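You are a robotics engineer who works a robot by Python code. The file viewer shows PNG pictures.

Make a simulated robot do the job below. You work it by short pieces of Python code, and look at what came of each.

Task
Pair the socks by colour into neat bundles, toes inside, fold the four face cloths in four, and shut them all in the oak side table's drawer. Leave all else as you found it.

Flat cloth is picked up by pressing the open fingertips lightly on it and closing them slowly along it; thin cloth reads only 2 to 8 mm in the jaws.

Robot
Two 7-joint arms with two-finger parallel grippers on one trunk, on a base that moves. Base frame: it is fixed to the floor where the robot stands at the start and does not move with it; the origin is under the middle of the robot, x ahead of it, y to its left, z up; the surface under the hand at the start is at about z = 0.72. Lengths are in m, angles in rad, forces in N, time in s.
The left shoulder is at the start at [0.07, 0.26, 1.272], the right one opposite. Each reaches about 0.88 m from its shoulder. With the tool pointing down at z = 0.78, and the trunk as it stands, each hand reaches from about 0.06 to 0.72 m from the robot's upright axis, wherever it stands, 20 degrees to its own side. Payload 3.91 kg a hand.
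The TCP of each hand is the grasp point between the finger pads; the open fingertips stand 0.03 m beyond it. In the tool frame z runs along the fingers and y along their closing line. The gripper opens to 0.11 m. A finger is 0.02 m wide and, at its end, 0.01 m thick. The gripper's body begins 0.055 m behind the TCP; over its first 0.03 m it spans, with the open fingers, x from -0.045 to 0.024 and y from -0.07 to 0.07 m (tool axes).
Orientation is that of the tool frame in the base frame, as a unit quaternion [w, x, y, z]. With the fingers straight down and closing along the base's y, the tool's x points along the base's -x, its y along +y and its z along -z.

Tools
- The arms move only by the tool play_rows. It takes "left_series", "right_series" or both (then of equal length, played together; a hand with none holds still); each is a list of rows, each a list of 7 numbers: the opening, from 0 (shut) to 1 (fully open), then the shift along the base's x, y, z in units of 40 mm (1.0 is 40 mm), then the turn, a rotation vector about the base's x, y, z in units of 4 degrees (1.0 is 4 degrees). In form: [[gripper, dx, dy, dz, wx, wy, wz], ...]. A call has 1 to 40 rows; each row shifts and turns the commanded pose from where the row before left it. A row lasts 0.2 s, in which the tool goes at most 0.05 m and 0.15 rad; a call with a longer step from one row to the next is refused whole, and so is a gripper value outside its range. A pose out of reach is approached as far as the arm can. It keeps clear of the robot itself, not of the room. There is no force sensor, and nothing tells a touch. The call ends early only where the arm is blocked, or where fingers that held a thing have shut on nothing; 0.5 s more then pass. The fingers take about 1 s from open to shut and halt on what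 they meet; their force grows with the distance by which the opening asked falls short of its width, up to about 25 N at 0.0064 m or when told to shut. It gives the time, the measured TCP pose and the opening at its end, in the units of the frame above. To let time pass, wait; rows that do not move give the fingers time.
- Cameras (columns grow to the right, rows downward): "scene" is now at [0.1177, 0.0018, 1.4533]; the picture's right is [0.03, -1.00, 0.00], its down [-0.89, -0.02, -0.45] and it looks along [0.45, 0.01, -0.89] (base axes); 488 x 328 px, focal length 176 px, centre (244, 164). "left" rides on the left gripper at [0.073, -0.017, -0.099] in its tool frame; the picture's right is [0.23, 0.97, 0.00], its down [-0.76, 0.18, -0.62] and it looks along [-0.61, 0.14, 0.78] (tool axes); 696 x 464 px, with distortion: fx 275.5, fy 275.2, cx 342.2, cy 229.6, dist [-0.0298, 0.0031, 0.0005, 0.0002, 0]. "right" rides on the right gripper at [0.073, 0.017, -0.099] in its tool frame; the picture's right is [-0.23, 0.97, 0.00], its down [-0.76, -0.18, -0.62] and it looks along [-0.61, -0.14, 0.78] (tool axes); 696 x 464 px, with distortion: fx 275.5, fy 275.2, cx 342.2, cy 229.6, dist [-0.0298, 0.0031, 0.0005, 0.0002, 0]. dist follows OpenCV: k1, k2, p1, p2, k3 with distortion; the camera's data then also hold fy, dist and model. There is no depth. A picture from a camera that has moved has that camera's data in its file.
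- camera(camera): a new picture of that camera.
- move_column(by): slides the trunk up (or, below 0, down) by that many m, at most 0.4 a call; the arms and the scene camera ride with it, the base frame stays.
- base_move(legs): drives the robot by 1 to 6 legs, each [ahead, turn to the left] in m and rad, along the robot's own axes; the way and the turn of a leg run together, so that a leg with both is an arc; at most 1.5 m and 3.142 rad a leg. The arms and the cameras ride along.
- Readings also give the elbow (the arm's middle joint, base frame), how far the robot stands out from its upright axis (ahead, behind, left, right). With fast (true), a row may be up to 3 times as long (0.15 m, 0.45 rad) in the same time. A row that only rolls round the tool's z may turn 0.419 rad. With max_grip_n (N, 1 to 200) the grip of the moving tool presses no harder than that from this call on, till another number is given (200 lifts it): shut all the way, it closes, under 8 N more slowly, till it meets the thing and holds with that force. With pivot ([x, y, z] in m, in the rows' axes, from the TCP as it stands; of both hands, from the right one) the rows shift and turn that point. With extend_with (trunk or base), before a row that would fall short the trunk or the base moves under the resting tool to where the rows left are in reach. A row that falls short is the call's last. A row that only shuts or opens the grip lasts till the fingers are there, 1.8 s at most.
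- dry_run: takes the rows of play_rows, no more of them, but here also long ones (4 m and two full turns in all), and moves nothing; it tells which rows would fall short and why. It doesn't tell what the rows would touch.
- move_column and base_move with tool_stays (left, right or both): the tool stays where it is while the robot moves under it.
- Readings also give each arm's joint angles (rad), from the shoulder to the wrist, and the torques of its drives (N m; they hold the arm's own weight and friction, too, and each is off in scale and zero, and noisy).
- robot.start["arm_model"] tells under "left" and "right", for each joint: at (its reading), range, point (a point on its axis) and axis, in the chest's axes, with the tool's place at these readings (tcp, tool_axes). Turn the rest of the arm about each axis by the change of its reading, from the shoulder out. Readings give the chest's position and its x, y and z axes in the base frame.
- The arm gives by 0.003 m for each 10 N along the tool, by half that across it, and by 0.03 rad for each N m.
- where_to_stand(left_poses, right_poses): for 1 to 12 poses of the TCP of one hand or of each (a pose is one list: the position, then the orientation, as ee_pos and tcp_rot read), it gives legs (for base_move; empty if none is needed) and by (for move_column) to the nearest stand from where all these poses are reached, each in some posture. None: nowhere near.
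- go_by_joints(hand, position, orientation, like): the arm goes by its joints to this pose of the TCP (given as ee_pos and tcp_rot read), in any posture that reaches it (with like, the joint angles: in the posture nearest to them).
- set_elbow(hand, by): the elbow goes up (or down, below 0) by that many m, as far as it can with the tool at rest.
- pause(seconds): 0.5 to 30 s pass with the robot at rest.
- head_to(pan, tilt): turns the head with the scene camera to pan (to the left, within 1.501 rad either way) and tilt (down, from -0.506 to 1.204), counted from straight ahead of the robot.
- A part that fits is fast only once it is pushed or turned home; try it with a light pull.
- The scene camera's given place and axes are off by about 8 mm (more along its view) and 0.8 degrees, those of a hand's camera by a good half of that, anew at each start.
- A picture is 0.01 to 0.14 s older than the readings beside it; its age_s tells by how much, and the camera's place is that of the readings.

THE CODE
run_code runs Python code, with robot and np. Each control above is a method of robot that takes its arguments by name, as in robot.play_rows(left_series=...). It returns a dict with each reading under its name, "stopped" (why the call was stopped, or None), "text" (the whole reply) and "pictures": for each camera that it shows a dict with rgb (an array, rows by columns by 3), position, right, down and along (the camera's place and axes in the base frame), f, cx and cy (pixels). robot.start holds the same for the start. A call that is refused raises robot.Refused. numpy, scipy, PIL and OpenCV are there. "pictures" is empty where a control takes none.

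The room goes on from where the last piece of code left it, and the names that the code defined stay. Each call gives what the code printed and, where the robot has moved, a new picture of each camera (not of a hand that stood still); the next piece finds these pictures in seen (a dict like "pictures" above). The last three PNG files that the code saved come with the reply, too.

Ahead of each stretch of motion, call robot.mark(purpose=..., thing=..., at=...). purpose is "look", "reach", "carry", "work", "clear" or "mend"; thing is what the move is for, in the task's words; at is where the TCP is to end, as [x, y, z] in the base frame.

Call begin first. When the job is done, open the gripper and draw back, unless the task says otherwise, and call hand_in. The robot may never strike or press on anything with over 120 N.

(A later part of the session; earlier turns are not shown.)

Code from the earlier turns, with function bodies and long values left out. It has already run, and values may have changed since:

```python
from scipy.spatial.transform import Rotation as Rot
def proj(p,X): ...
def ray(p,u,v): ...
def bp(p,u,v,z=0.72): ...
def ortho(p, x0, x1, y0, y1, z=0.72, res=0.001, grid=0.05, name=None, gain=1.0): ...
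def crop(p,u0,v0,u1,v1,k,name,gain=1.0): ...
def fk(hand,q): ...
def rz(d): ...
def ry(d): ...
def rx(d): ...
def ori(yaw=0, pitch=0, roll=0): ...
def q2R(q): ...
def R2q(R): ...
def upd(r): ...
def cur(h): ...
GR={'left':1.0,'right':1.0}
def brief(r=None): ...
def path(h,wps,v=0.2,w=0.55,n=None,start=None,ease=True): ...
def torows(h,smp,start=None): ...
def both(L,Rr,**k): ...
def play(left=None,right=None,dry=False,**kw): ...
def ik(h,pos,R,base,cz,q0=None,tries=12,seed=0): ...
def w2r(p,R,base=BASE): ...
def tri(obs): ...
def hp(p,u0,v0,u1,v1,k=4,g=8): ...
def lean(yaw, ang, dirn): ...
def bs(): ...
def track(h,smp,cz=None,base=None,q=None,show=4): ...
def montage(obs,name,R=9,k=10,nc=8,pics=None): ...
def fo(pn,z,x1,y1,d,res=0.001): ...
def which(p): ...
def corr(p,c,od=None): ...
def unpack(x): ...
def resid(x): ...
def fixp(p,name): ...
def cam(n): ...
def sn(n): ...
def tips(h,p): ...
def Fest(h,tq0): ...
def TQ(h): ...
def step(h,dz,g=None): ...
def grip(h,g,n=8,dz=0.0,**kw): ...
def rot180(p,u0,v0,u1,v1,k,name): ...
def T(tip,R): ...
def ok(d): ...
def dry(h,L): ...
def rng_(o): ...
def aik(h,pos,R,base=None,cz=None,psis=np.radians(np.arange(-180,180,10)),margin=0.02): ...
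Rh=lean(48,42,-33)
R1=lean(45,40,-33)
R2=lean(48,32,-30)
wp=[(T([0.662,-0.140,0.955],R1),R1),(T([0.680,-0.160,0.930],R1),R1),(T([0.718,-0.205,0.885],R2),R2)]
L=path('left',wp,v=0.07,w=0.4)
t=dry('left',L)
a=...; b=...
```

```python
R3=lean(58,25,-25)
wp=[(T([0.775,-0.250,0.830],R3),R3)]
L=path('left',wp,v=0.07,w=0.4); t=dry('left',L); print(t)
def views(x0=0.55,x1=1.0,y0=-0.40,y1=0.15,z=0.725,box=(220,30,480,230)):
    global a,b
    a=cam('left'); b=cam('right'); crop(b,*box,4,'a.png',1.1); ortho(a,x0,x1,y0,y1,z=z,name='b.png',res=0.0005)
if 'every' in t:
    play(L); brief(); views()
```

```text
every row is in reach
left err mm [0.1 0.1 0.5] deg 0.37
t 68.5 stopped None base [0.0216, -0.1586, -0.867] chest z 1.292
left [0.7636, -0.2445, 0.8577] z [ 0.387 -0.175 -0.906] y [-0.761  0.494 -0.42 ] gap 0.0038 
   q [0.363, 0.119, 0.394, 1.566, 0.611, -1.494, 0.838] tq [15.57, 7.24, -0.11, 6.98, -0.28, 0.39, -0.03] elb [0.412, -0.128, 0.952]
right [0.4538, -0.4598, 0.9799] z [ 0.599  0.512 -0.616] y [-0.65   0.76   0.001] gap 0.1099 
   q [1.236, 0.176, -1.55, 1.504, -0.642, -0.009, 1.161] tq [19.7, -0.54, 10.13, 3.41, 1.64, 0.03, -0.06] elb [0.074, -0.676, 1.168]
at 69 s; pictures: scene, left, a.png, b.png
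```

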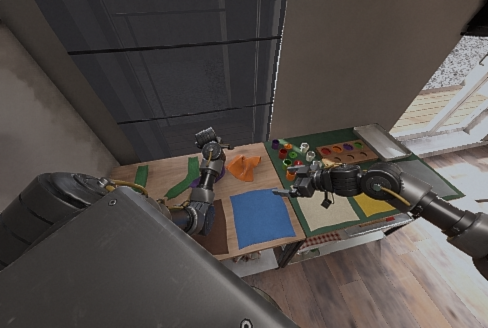

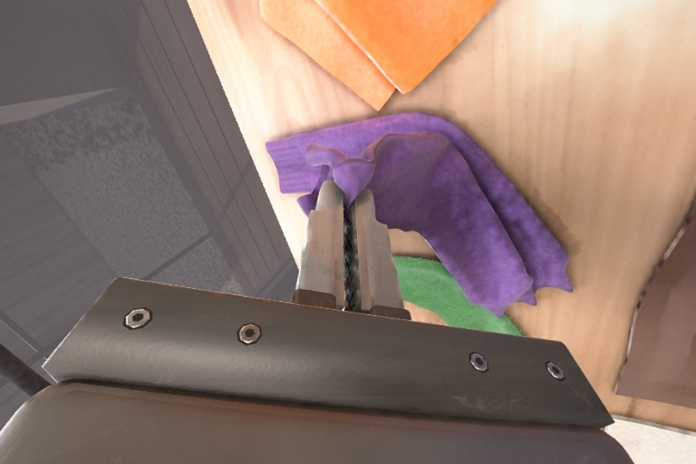

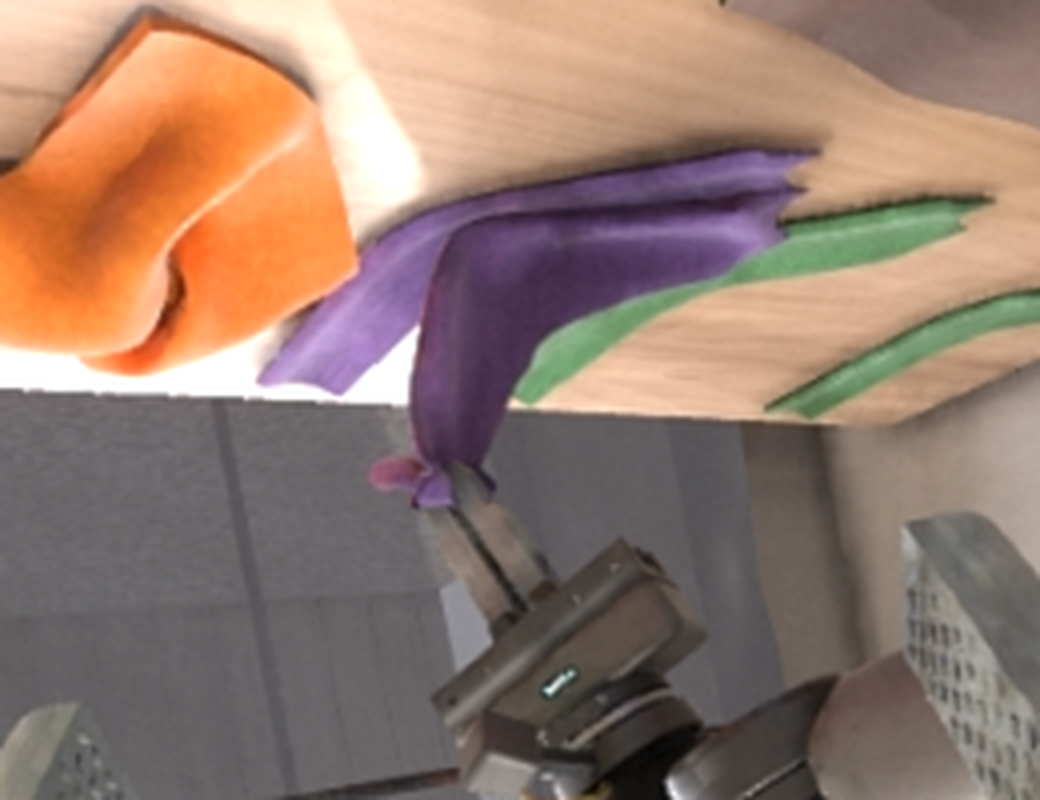

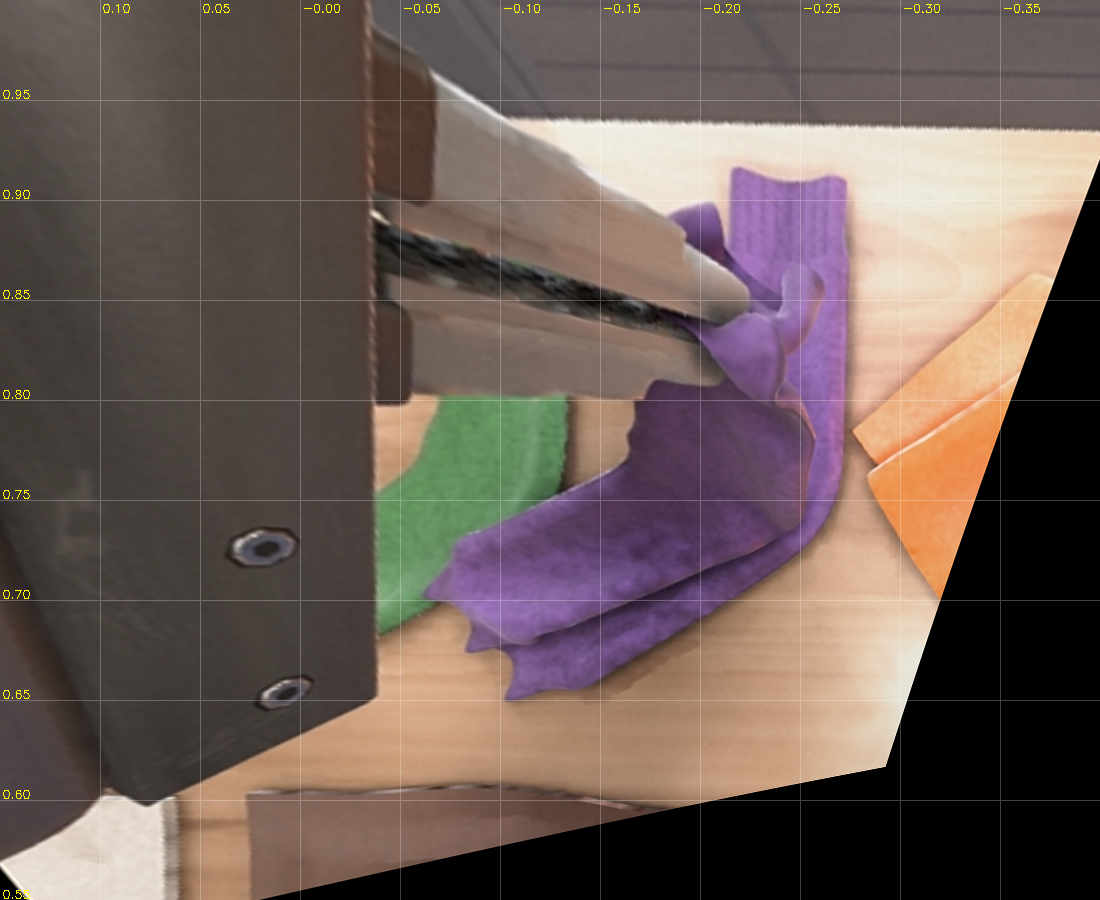

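```python
R4=lean(88,20,-12)
wp=[(T([0.800,-0.248,0.780],R4),R4)]
L=path('left',wp,v=0.06,w=0.4); t=dry('left',L); print(t)
if 'every' in t:
    play(L); brief(); views()
```

```text
every row is in reach
left err mm [ 0.4 -0.2 -0.6] deg 0.12
t 70.7 stopped None base [0.0216, -0.1586, -0.867] chest z 1.292
left [0.7904, -0.2461, 0.8076] z [ 0.333 -0.073 -0.94 ] y [-0.942  0.022 -0.336] gap 0.0038 
   q [0.511, 0.106, 0.447, 1.223, 0.798, -1.304, 1.124] tq [17.76, 5.99, -1.51, 7.43, -0.15, 0.35, 0.06] elb [0.441, -0.166, 0.979]
right [0.4539, -0.4599, 0.9798] z [ 0.599  0.511 -0.616] y [-0.648  0.762  0.002] gap 0.1099 
   q [1.234, 0.176, -1.55, 1.504, -0.642, -0.01, 1.161] tq [19.89, -0.35, 10.07, 3.68, 1.62, 0.05, -0.02] elb [0.074, -0.676, 1.168]
at 71 s; pictures: scene, left, a.png, b.png
```

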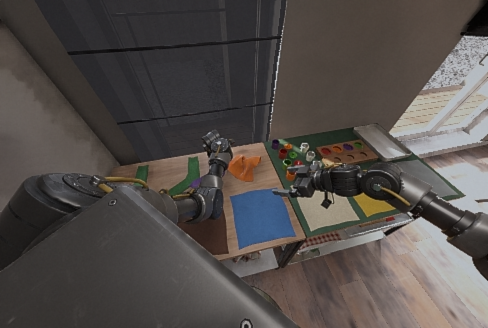

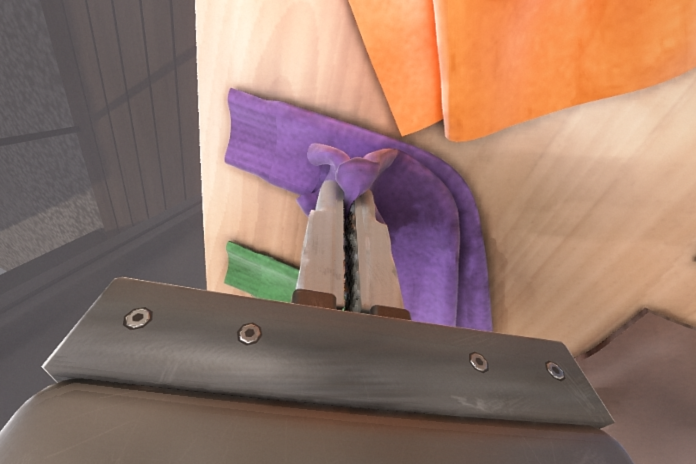

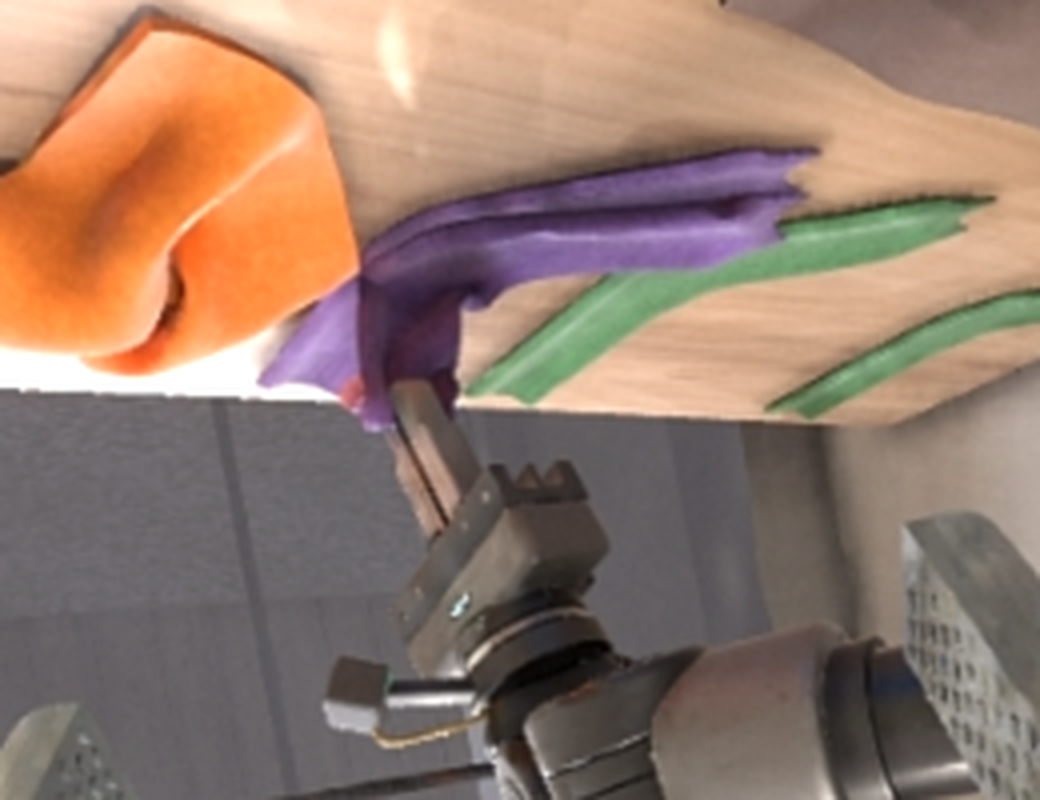

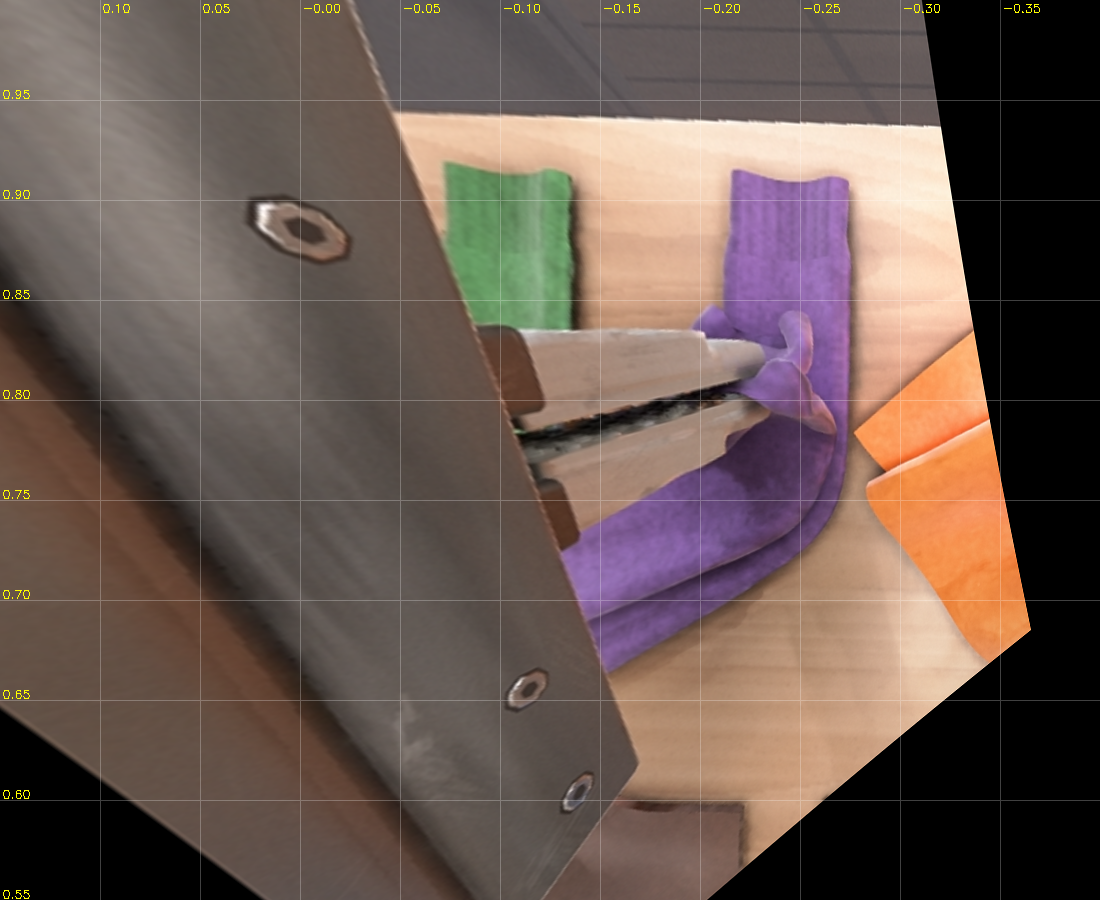

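```python
R5=lean(88,10,-15)
wp=[(T([0.835,-0.243,0.752],R5),R5),(T([0.855,-0.241,0.733],R5),R5)]
L=path('left',wp,v=0.06,w=0.4); t=dry('left',L); print(t)
if 'every' in t:
    play(L)
    robot.mark(purpose="clear",thing="purple sock",at=[0.83,-0.23,0.82])
    P,R=cur('left')
    L=path('left',[(P+[0.006,0,0.001],R5,0.2),(P+[0.016,0,0.004],R5,0.5)],n=6,ease=False)
    play(L); brief(); views()
```

```text
every row is in reach
left err mm [-0.8 -0.4  0.5] deg 0.12
left err mm [ 0.3  0.7 -0.5] deg 0.39
t 75.7 stopped None base [0.0216, -0.1586, -0.867] chest z 1.2924
left [0.8655, -0.2394, 0.7665] z [ 0.167 -0.049 -0.985] y [-0.985  0.026 -0.168] gap 0.0548 
   q [0.895, 0.389, 0.503, 0.244, 0.298, -0.991, 1.518] tq [22.25, 8.28, -0.3, 6.21, -0.03, 0.25, -0.08] elb [0.571, -0.158, 1.099]
right [0.4538, -0.4599, 0.9798] z [ 0.599  0.512 -0.616] y [-0.65   0.76   0.001] gap 0.1099 
   q [1.234, 0.176, -1.55, 1.504, -0.641, -0.009, 1.159] tq [19.46, -0.79, 9.77, 3.57, 1.71, 0.05, -0.05] elb [0.074, -0.676, 1.168]
at 76 s; pictures: scene, left, a.png, b.png
```

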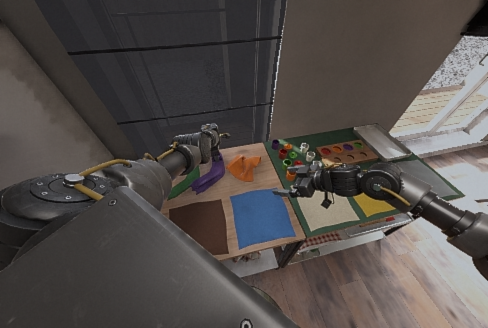

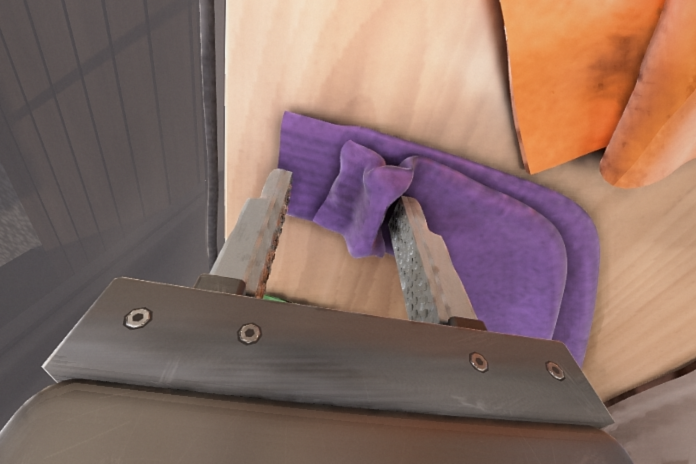

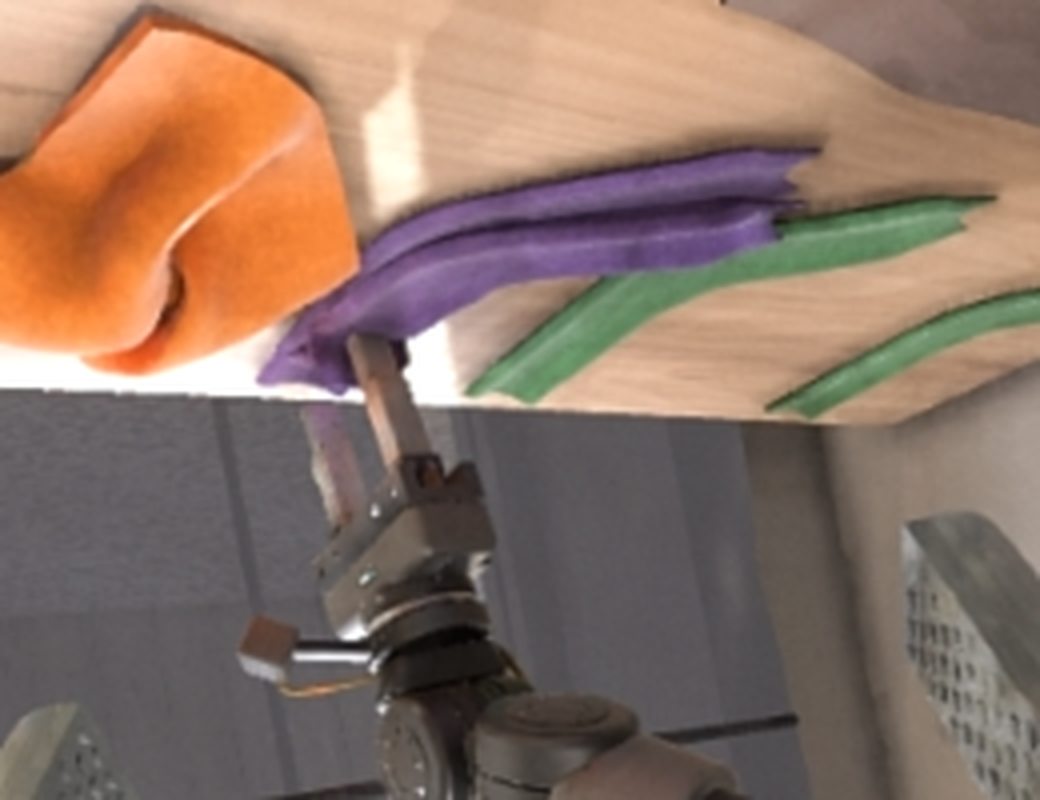

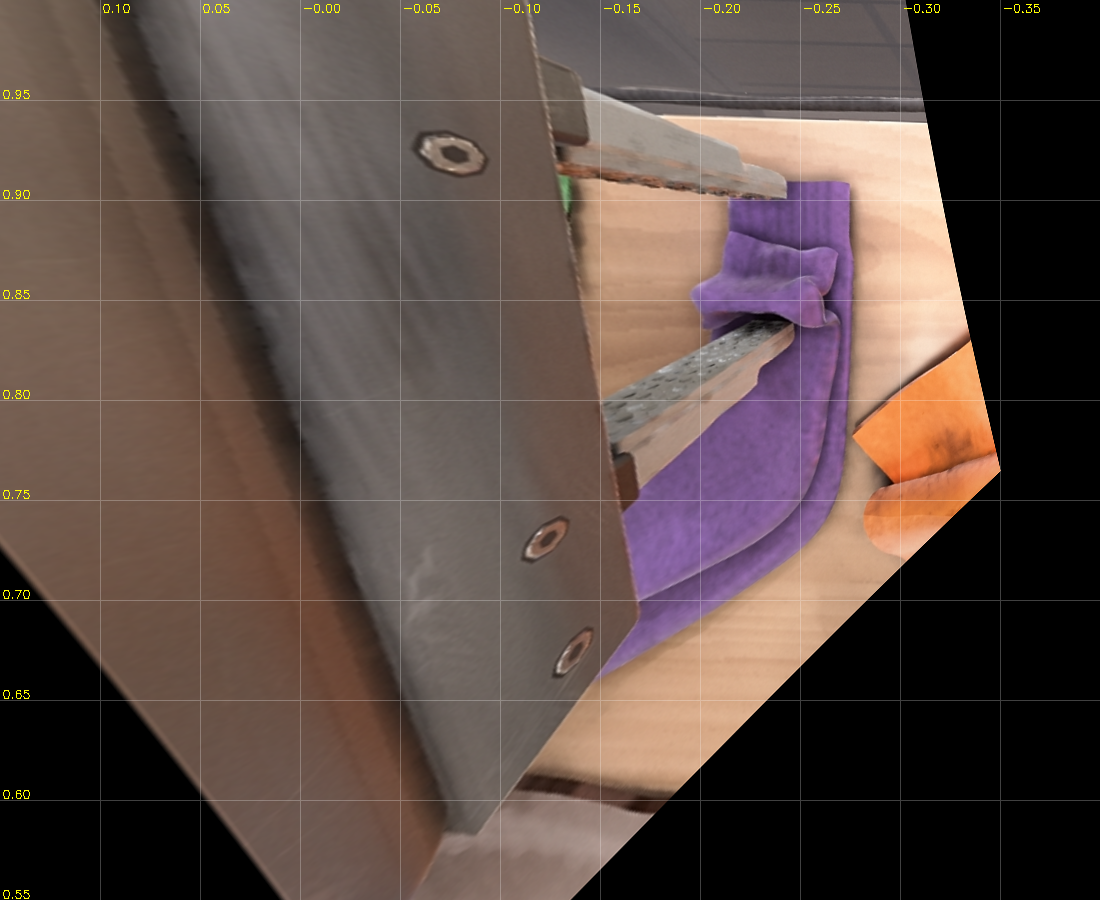

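```python
robot.mark(purpose="reach",thing="purple socks' toes",at=[0.69,-0.11,0.80])
wp=[([0.845,-0.235,0.80],lean(85,10,-15),0.45),([0.76,-0.17,0.825],lean(55,8,-15),0.42),([0.690,-0.112,0.80],lean(30,3,-15),0.42)]
L=path('left',wp,v=0.13,w=0.5); t=dry('left',L); print(t)
if 'every' in t:
    play(L); brief(); views()
```

```text
every row is in reach
left err mm [-0.1  0.4  0.2] deg 0.3
t 78.9 stopped None base [0.0216, -0.1586, -0.867] chest z 1.2917
left [0.6899, -0.1116, 0.8002] z [ 0.055 -0.014 -0.998] y [-0.497  0.867 -0.04 ] gap 0.0459 
   q [0.14, 0.208, 0.525, 1.628, 0.431, -1.82, 0.419] tq [10.21, 10.23, 0.64, 6.75, 0.06, -0.06, 0.03] elb [0.387, -0.042, 0.932]
right [0.4538, -0.4599, 0.9799] z [ 0.599  0.511 -0.616] y [-0.648  0.762  0.002] gap 0.1099 
   q [1.236, 0.176, -1.548, 1.506, -0.642, -0.009, 1.161] tq [19.79, 0.01, 10.13, 3.64, 1.64, 0.04, -0.04] elb [0.074, -0.676, 1.168]
at 79 s; pictures: scene, left, a.png, b.png
```

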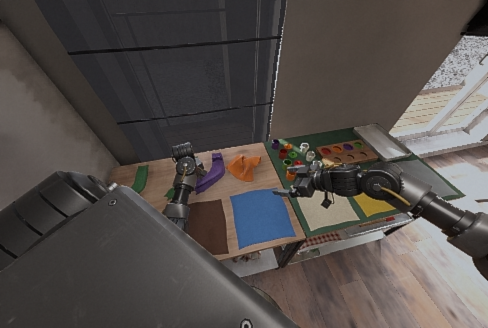

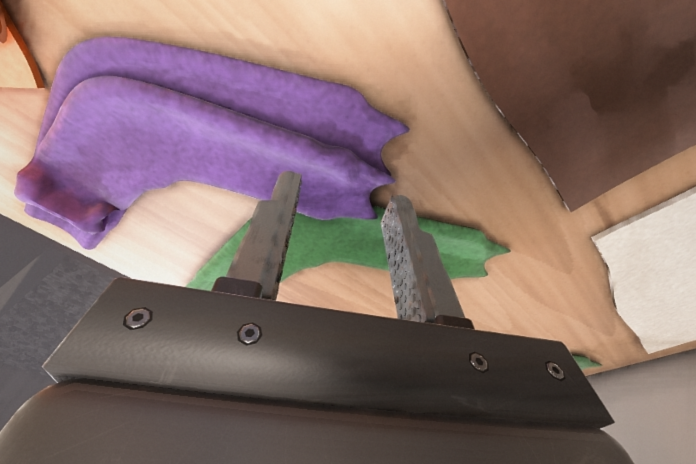

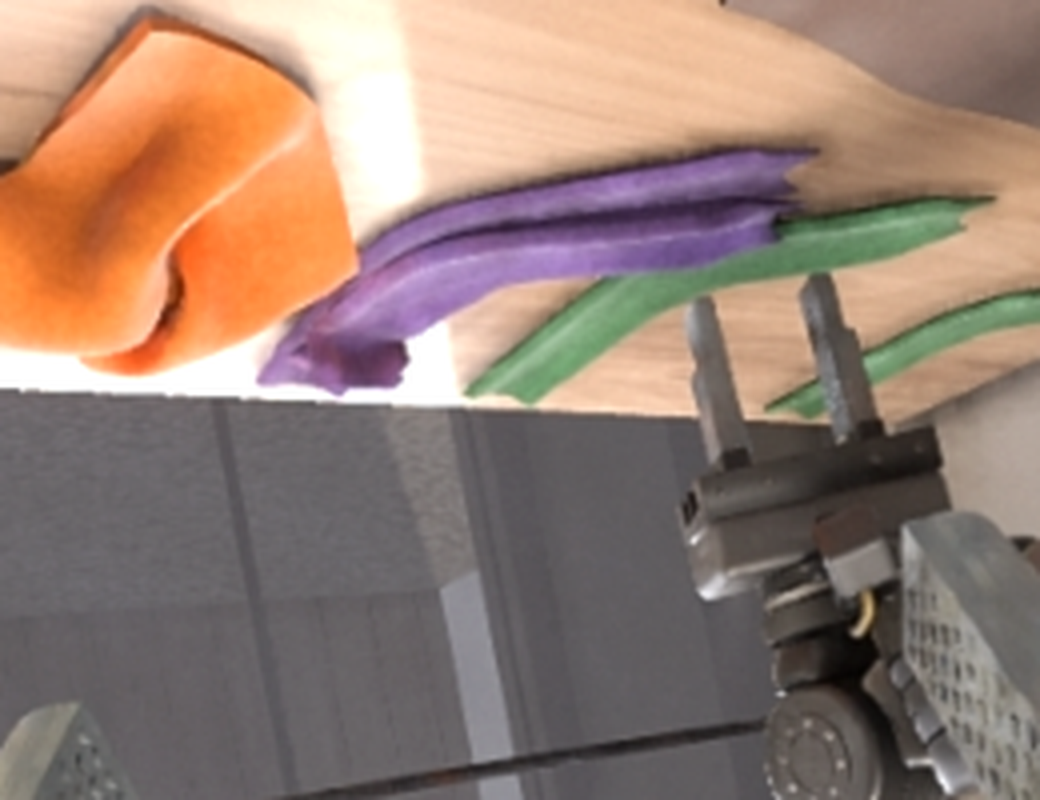

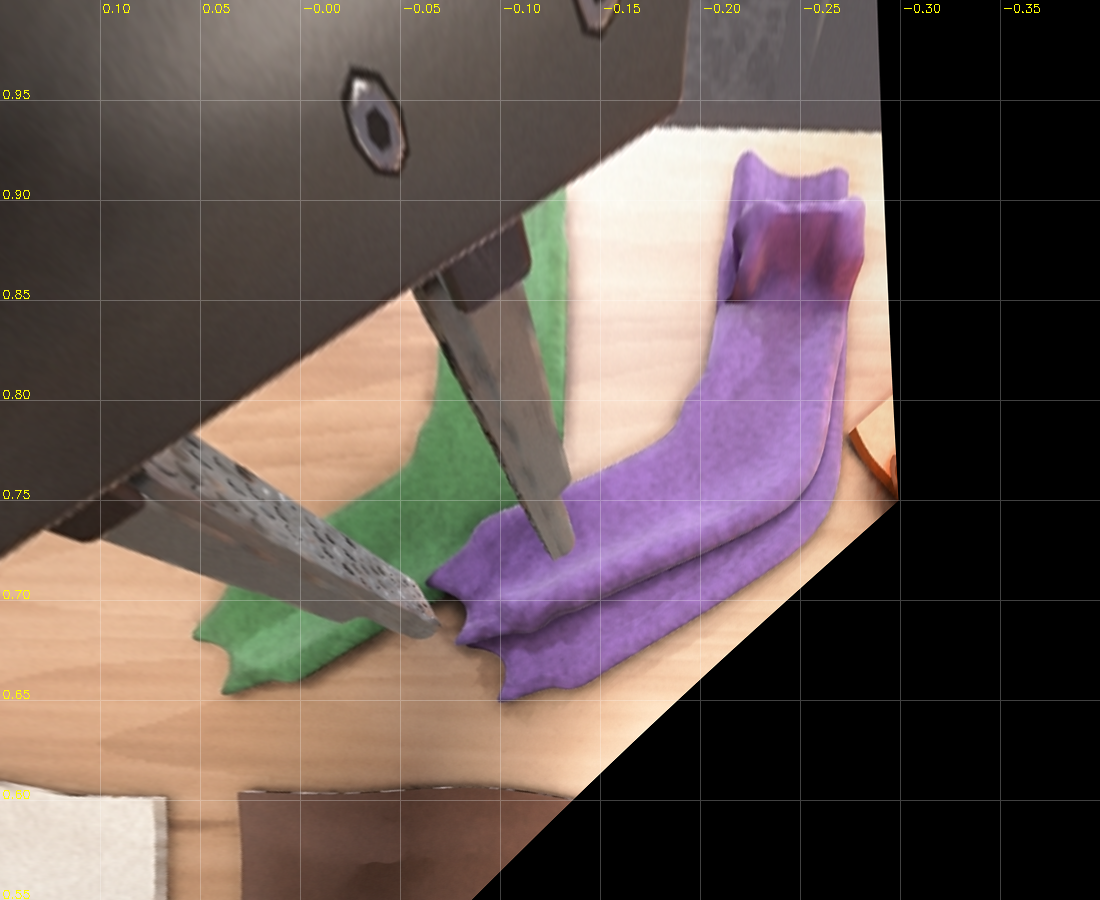

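```python
def touch(h,Fmin=1.5,zmin=0.748,dz=0.0015,n=10):
    tq0=TQ(h); out=[]
    for i in range(n):
        if cur(h)[0][2]<zmin: break
        step(h,-dz); F=Fest(h,tq0); out.append((cur(h)[0][2],round(F,1)))
        if F>Fmin: break
    print('touch',out); return tq0
L=path('left',[([0.700,-0.118,0.775],ori(30),0.37),([0.702,-0.119,0.7615],ori(30),0.37)],v=0.08); print(dry('left',L))
play(L); tq0=touch('left'); brief(); views()
```

```text
every row is in reach
left err mm [0.2 0.1 0.3] deg 0.2
touch [(np.float64(0.7601), 0.3), (np.float64(0.7586), 0.3), (np.float64(0.7574), -0.6), (np.float64(0.7553), 1.1), (np.float64(0.7546), 1.6)]
t 83.1 stopped None base [0.0216, -0.1586, -0.867] chest z 1.2917
left [0.7025, -0.1191, 0.7546] z [ 0.001 -0.002 -1.   ] y [-0.499  0.867 -0.002] gap 0.0402 
   q [0.215, 0.197, 0.553, 1.405, 0.412, -1.698, 0.394] tq [11.59, 8.88, 0.81, 6.44, -0.05, 0.04, -0.09] elb [0.401, -0.064, 0.938]
right [0.4536, -0.4599, 0.98] z [ 0.599  0.512 -0.616] y [-0.65   0.76   0.001] gap 0.1099 
   q [1.236, 0.176, -1.548, 1.506, -0.642, -0.009, 1.161] tq [19.92, -0.35, 10.19, 3.65, 1.64, 0.06, -0.07] elb [0.074, -0.676, 1.168]
at 83 s; pictures: scene, left, a.png, b.png
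```

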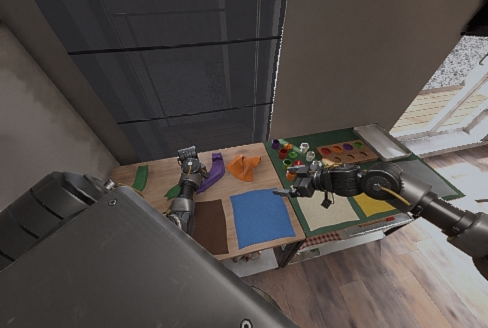

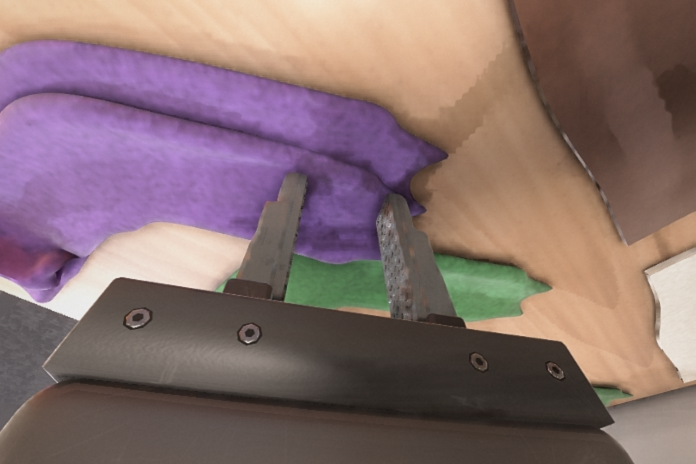

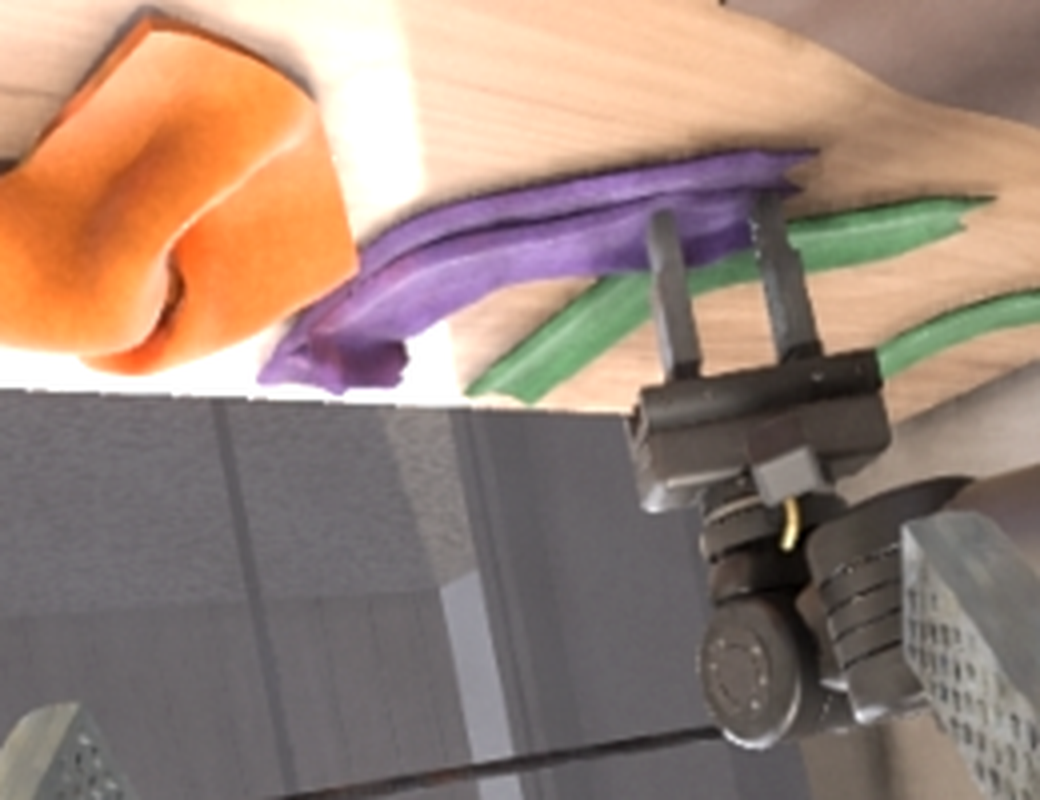

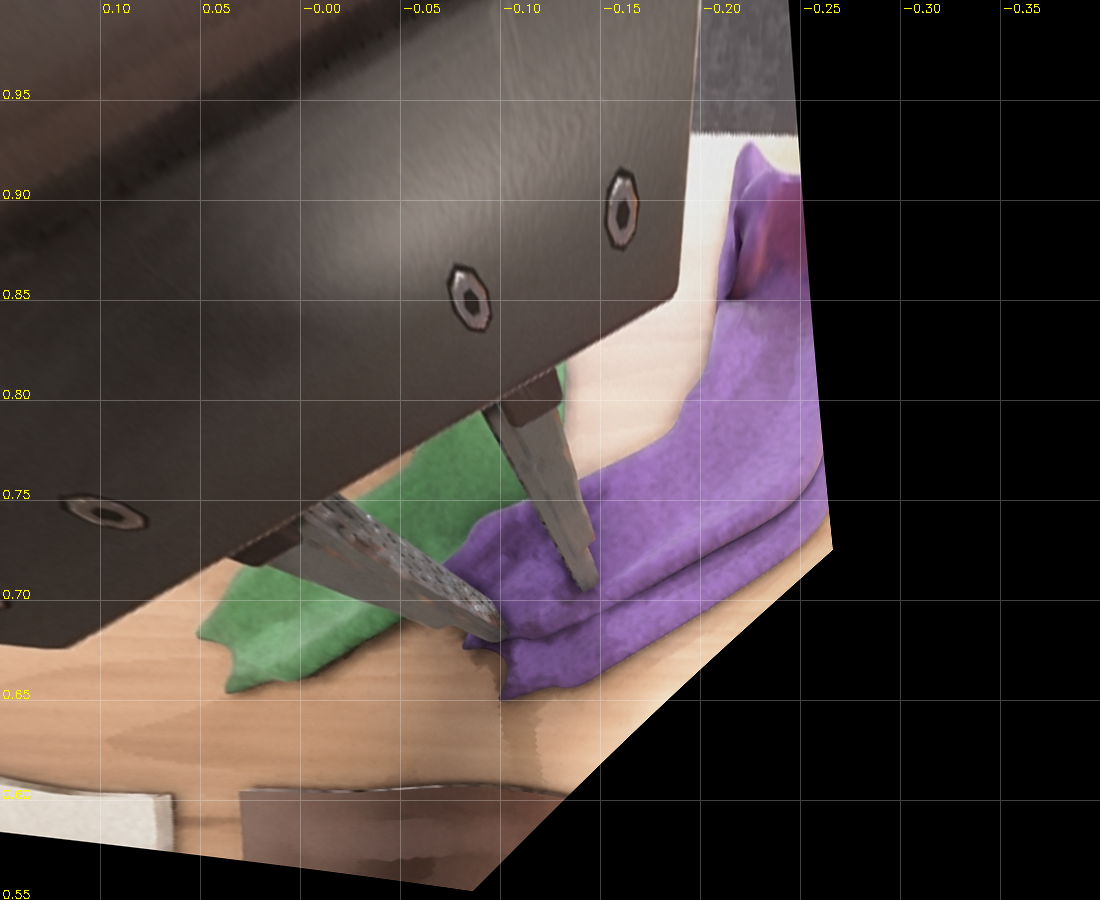

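```python
def slide(h,d,n=5,g=None):
    g=GR[h] if g is None else g
    gs=np.linspace(GR[h],g,n+1)[1:]
    upd(robot.play_rows(**{h+'_series':[[float(gs[i])]+[float(x)/0.04/n for x in d]+[0,0,0] for i in range(n)]})); GR[h]=g
robot.mark(purpose="work",thing="purple socks' toes",at=[0.680,-0.132,0.7546])
slide('left',[-0.0225,-0.013,0]); print(cur('left')[0],Fest('left',tq0)); views()
```

```text
[ 0.6802 -0.1318  0.7544] 5.183494419576361
at 85 s; pictures: scene, left, a.png, b.png
```

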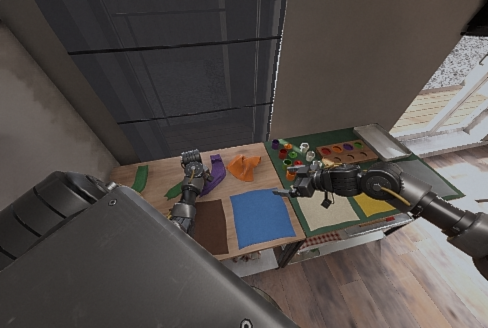

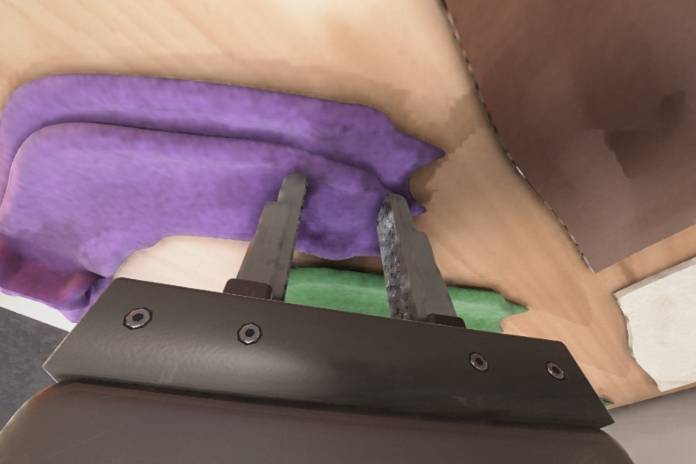

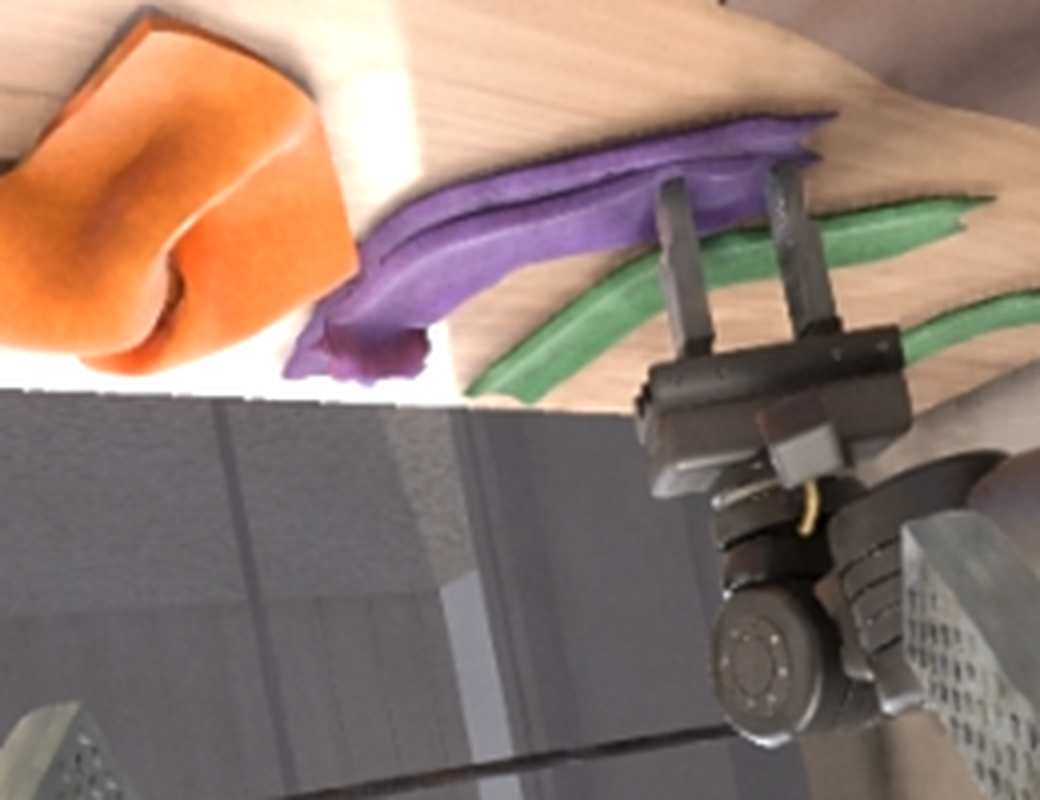

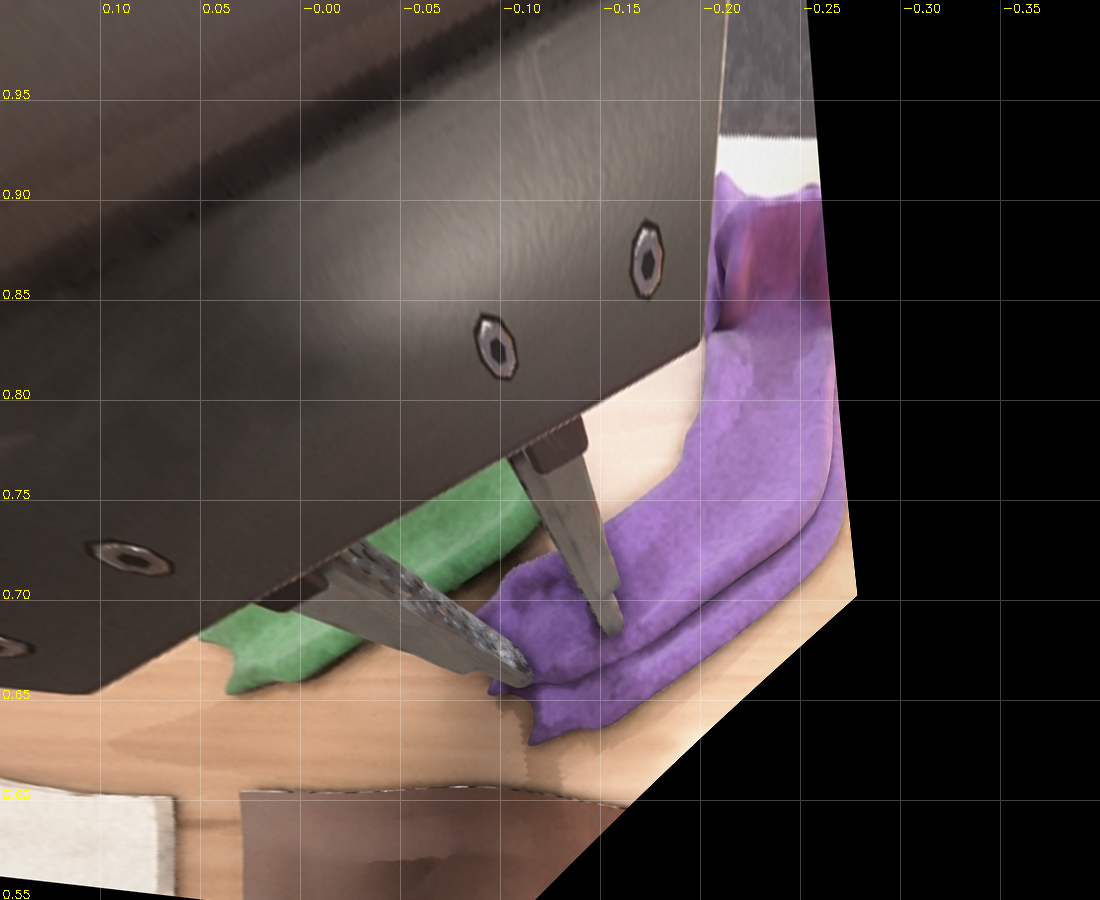

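```python
L=path('left',[([0.680,-0.132,0.772],ori(22),0.40),([0.680,-0.135,0.778],ori(-52),0.83)],v=0.08,w=0.7); t=dry('left',L); print(t)
if 'every' in t:
    play(L); brief(); views(z=0.727)
```

```text
left hand would fall short: row 9, 10, 11, 12 (row 9: the arm would meet the robot's body; short by 0.0 m and 0.14 rad; another posture of the arm reaches the last pose; with extend_with the robot looks for a place from which the rows are in reach)
at 88 s; pictures: scene
```

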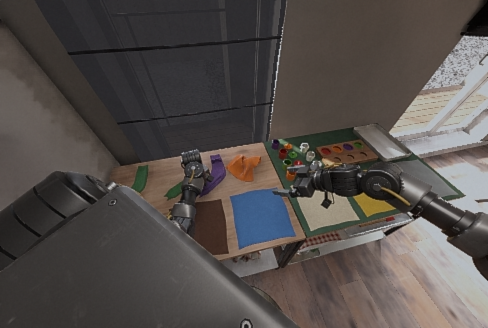

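```python
for pit in (10,18,25):
    R=ori(-52,pit)
    L=path('left',[([0.679,-0.132,0.772],ori(22,3),0.40),(T([0.680,-0.135,0.748],R),R,0.83),(T([0.680,-0.135,0.724],R),R,0.83)],v=0.08,w=0.7); print(pit,dry('left',L))
```

```text
10 every row is in reach
18 every row is in reach
25 every row is in reach
at 91 s; pictures: scene
```

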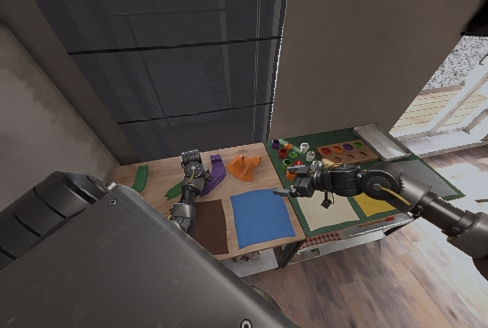

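```python
Ra=ori(-52,12)
L=path('left',[([0.679,-0.132,0.772],ori(22,3),0.40),(T([0.683,-0.139,0.746],Ra),Ra,0.83)],v=0.08,w=0.7); t=dry('left',L); print(t)
if 'every' in t:
    play(L); brief(); views(z=0.727)
```

```text
every row is in reach
left err mm [-0.5 -0.2 -0.4] deg 0.36
t 97.5 stopped None base [0.0216, -0.1586, -0.867] chest z 1.2917
left [0.6787, -0.1343, 0.7749] z [ 0.133 -0.16  -0.978] y [0.786 0.618 0.006] gap 0.0902 
   q [0.22, -0.016, 0.918, 1.653, -0.199, -1.651, -0.761] tq [11.17, 6.61, -1.45, 7.59, -0.22, 0.28, 0.0] elb [0.345, -0.108, 0.926]
right [0.4539, -0.4598, 0.9798] z [ 0.599  0.511 -0.616] y [-0.648  0.762  0.002] gap 0.1099 
   q [1.236, 0.176, -1.548, 1.506, -0.642, -0.01, 1.161] tq [19.77, -0.15, 10.17, 3.69, 1.62, 0.06, -0.06] elb [0.074, -0.676, 1.168]
at 97 s; pictures: scene, left, a.png, b.png
```

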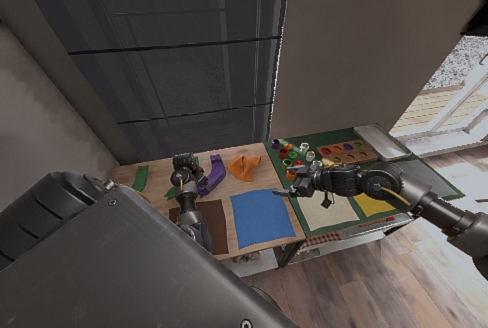

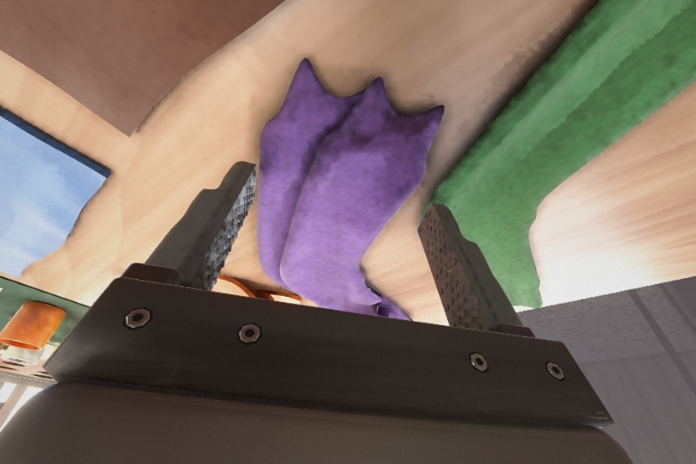

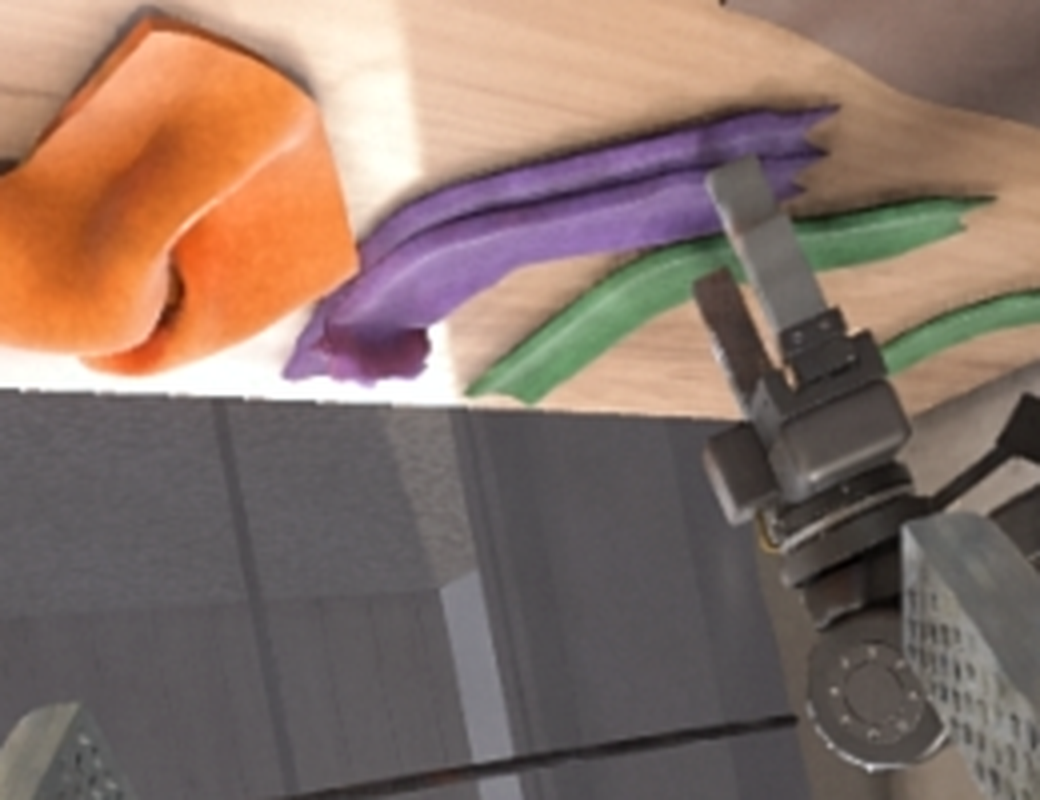

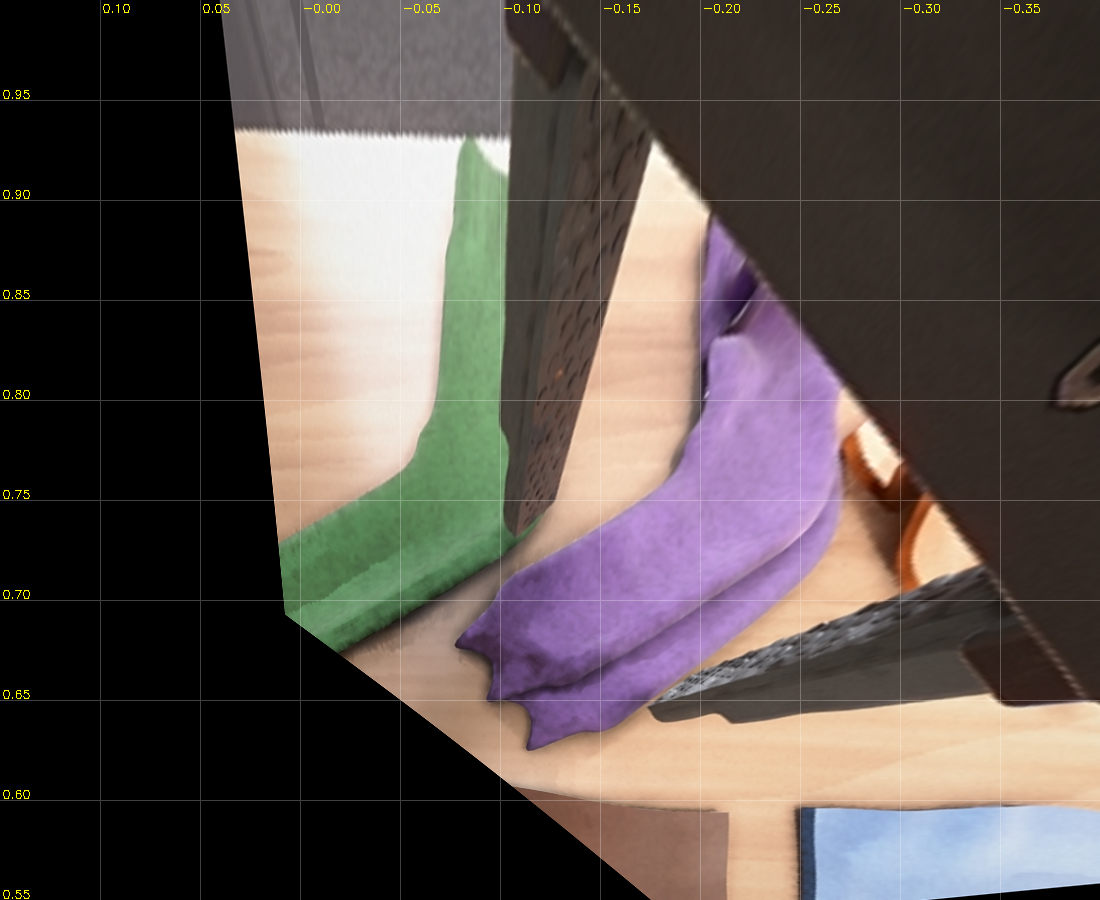

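```python
L=path('left',[(T([0.683,-0.146,0.738],Ra),Ra,0.87),(T([0.683,-0.146,0.7245],Ra),Ra,0.87)],v=0.05); play(L)
grip('left',0.53,n=6); brief(); views(z=0.727)
```

```text
left err mm [-0.1 -0.  -0.4] deg 0.41
t 101.0 stopped None base [0.0216, -0.1586, -0.867] chest z 1.2917
left [0.6789, -0.141, 0.7541] z [ 0.13  -0.169 -0.977] y [ 0.787  0.617 -0.002] gap 0.0581 
   q [0.215, -0.014, 0.909, 1.587, -0.195, -1.585, -0.754] tq [10.65, 7.7, -1.39, 6.84, -0.14, 0.23, -0.04] elb [0.344, -0.106, 0.926]
right [0.4538, -0.4599, 0.9799] z [ 0.599  0.511 -0.616] y [-0.648  0.762  0.002] gap 0.1099 
   q [1.236, 0.176, -1.548, 1.506, -0.642, -0.009, 1.161] tq [19.8, -0.26, 10.16, 3.84, 1.65, 0.06, -0.04] elb [0.074, -0.676, 1.168]
at 101 s; pictures: scene, left, a.png, b.png
```

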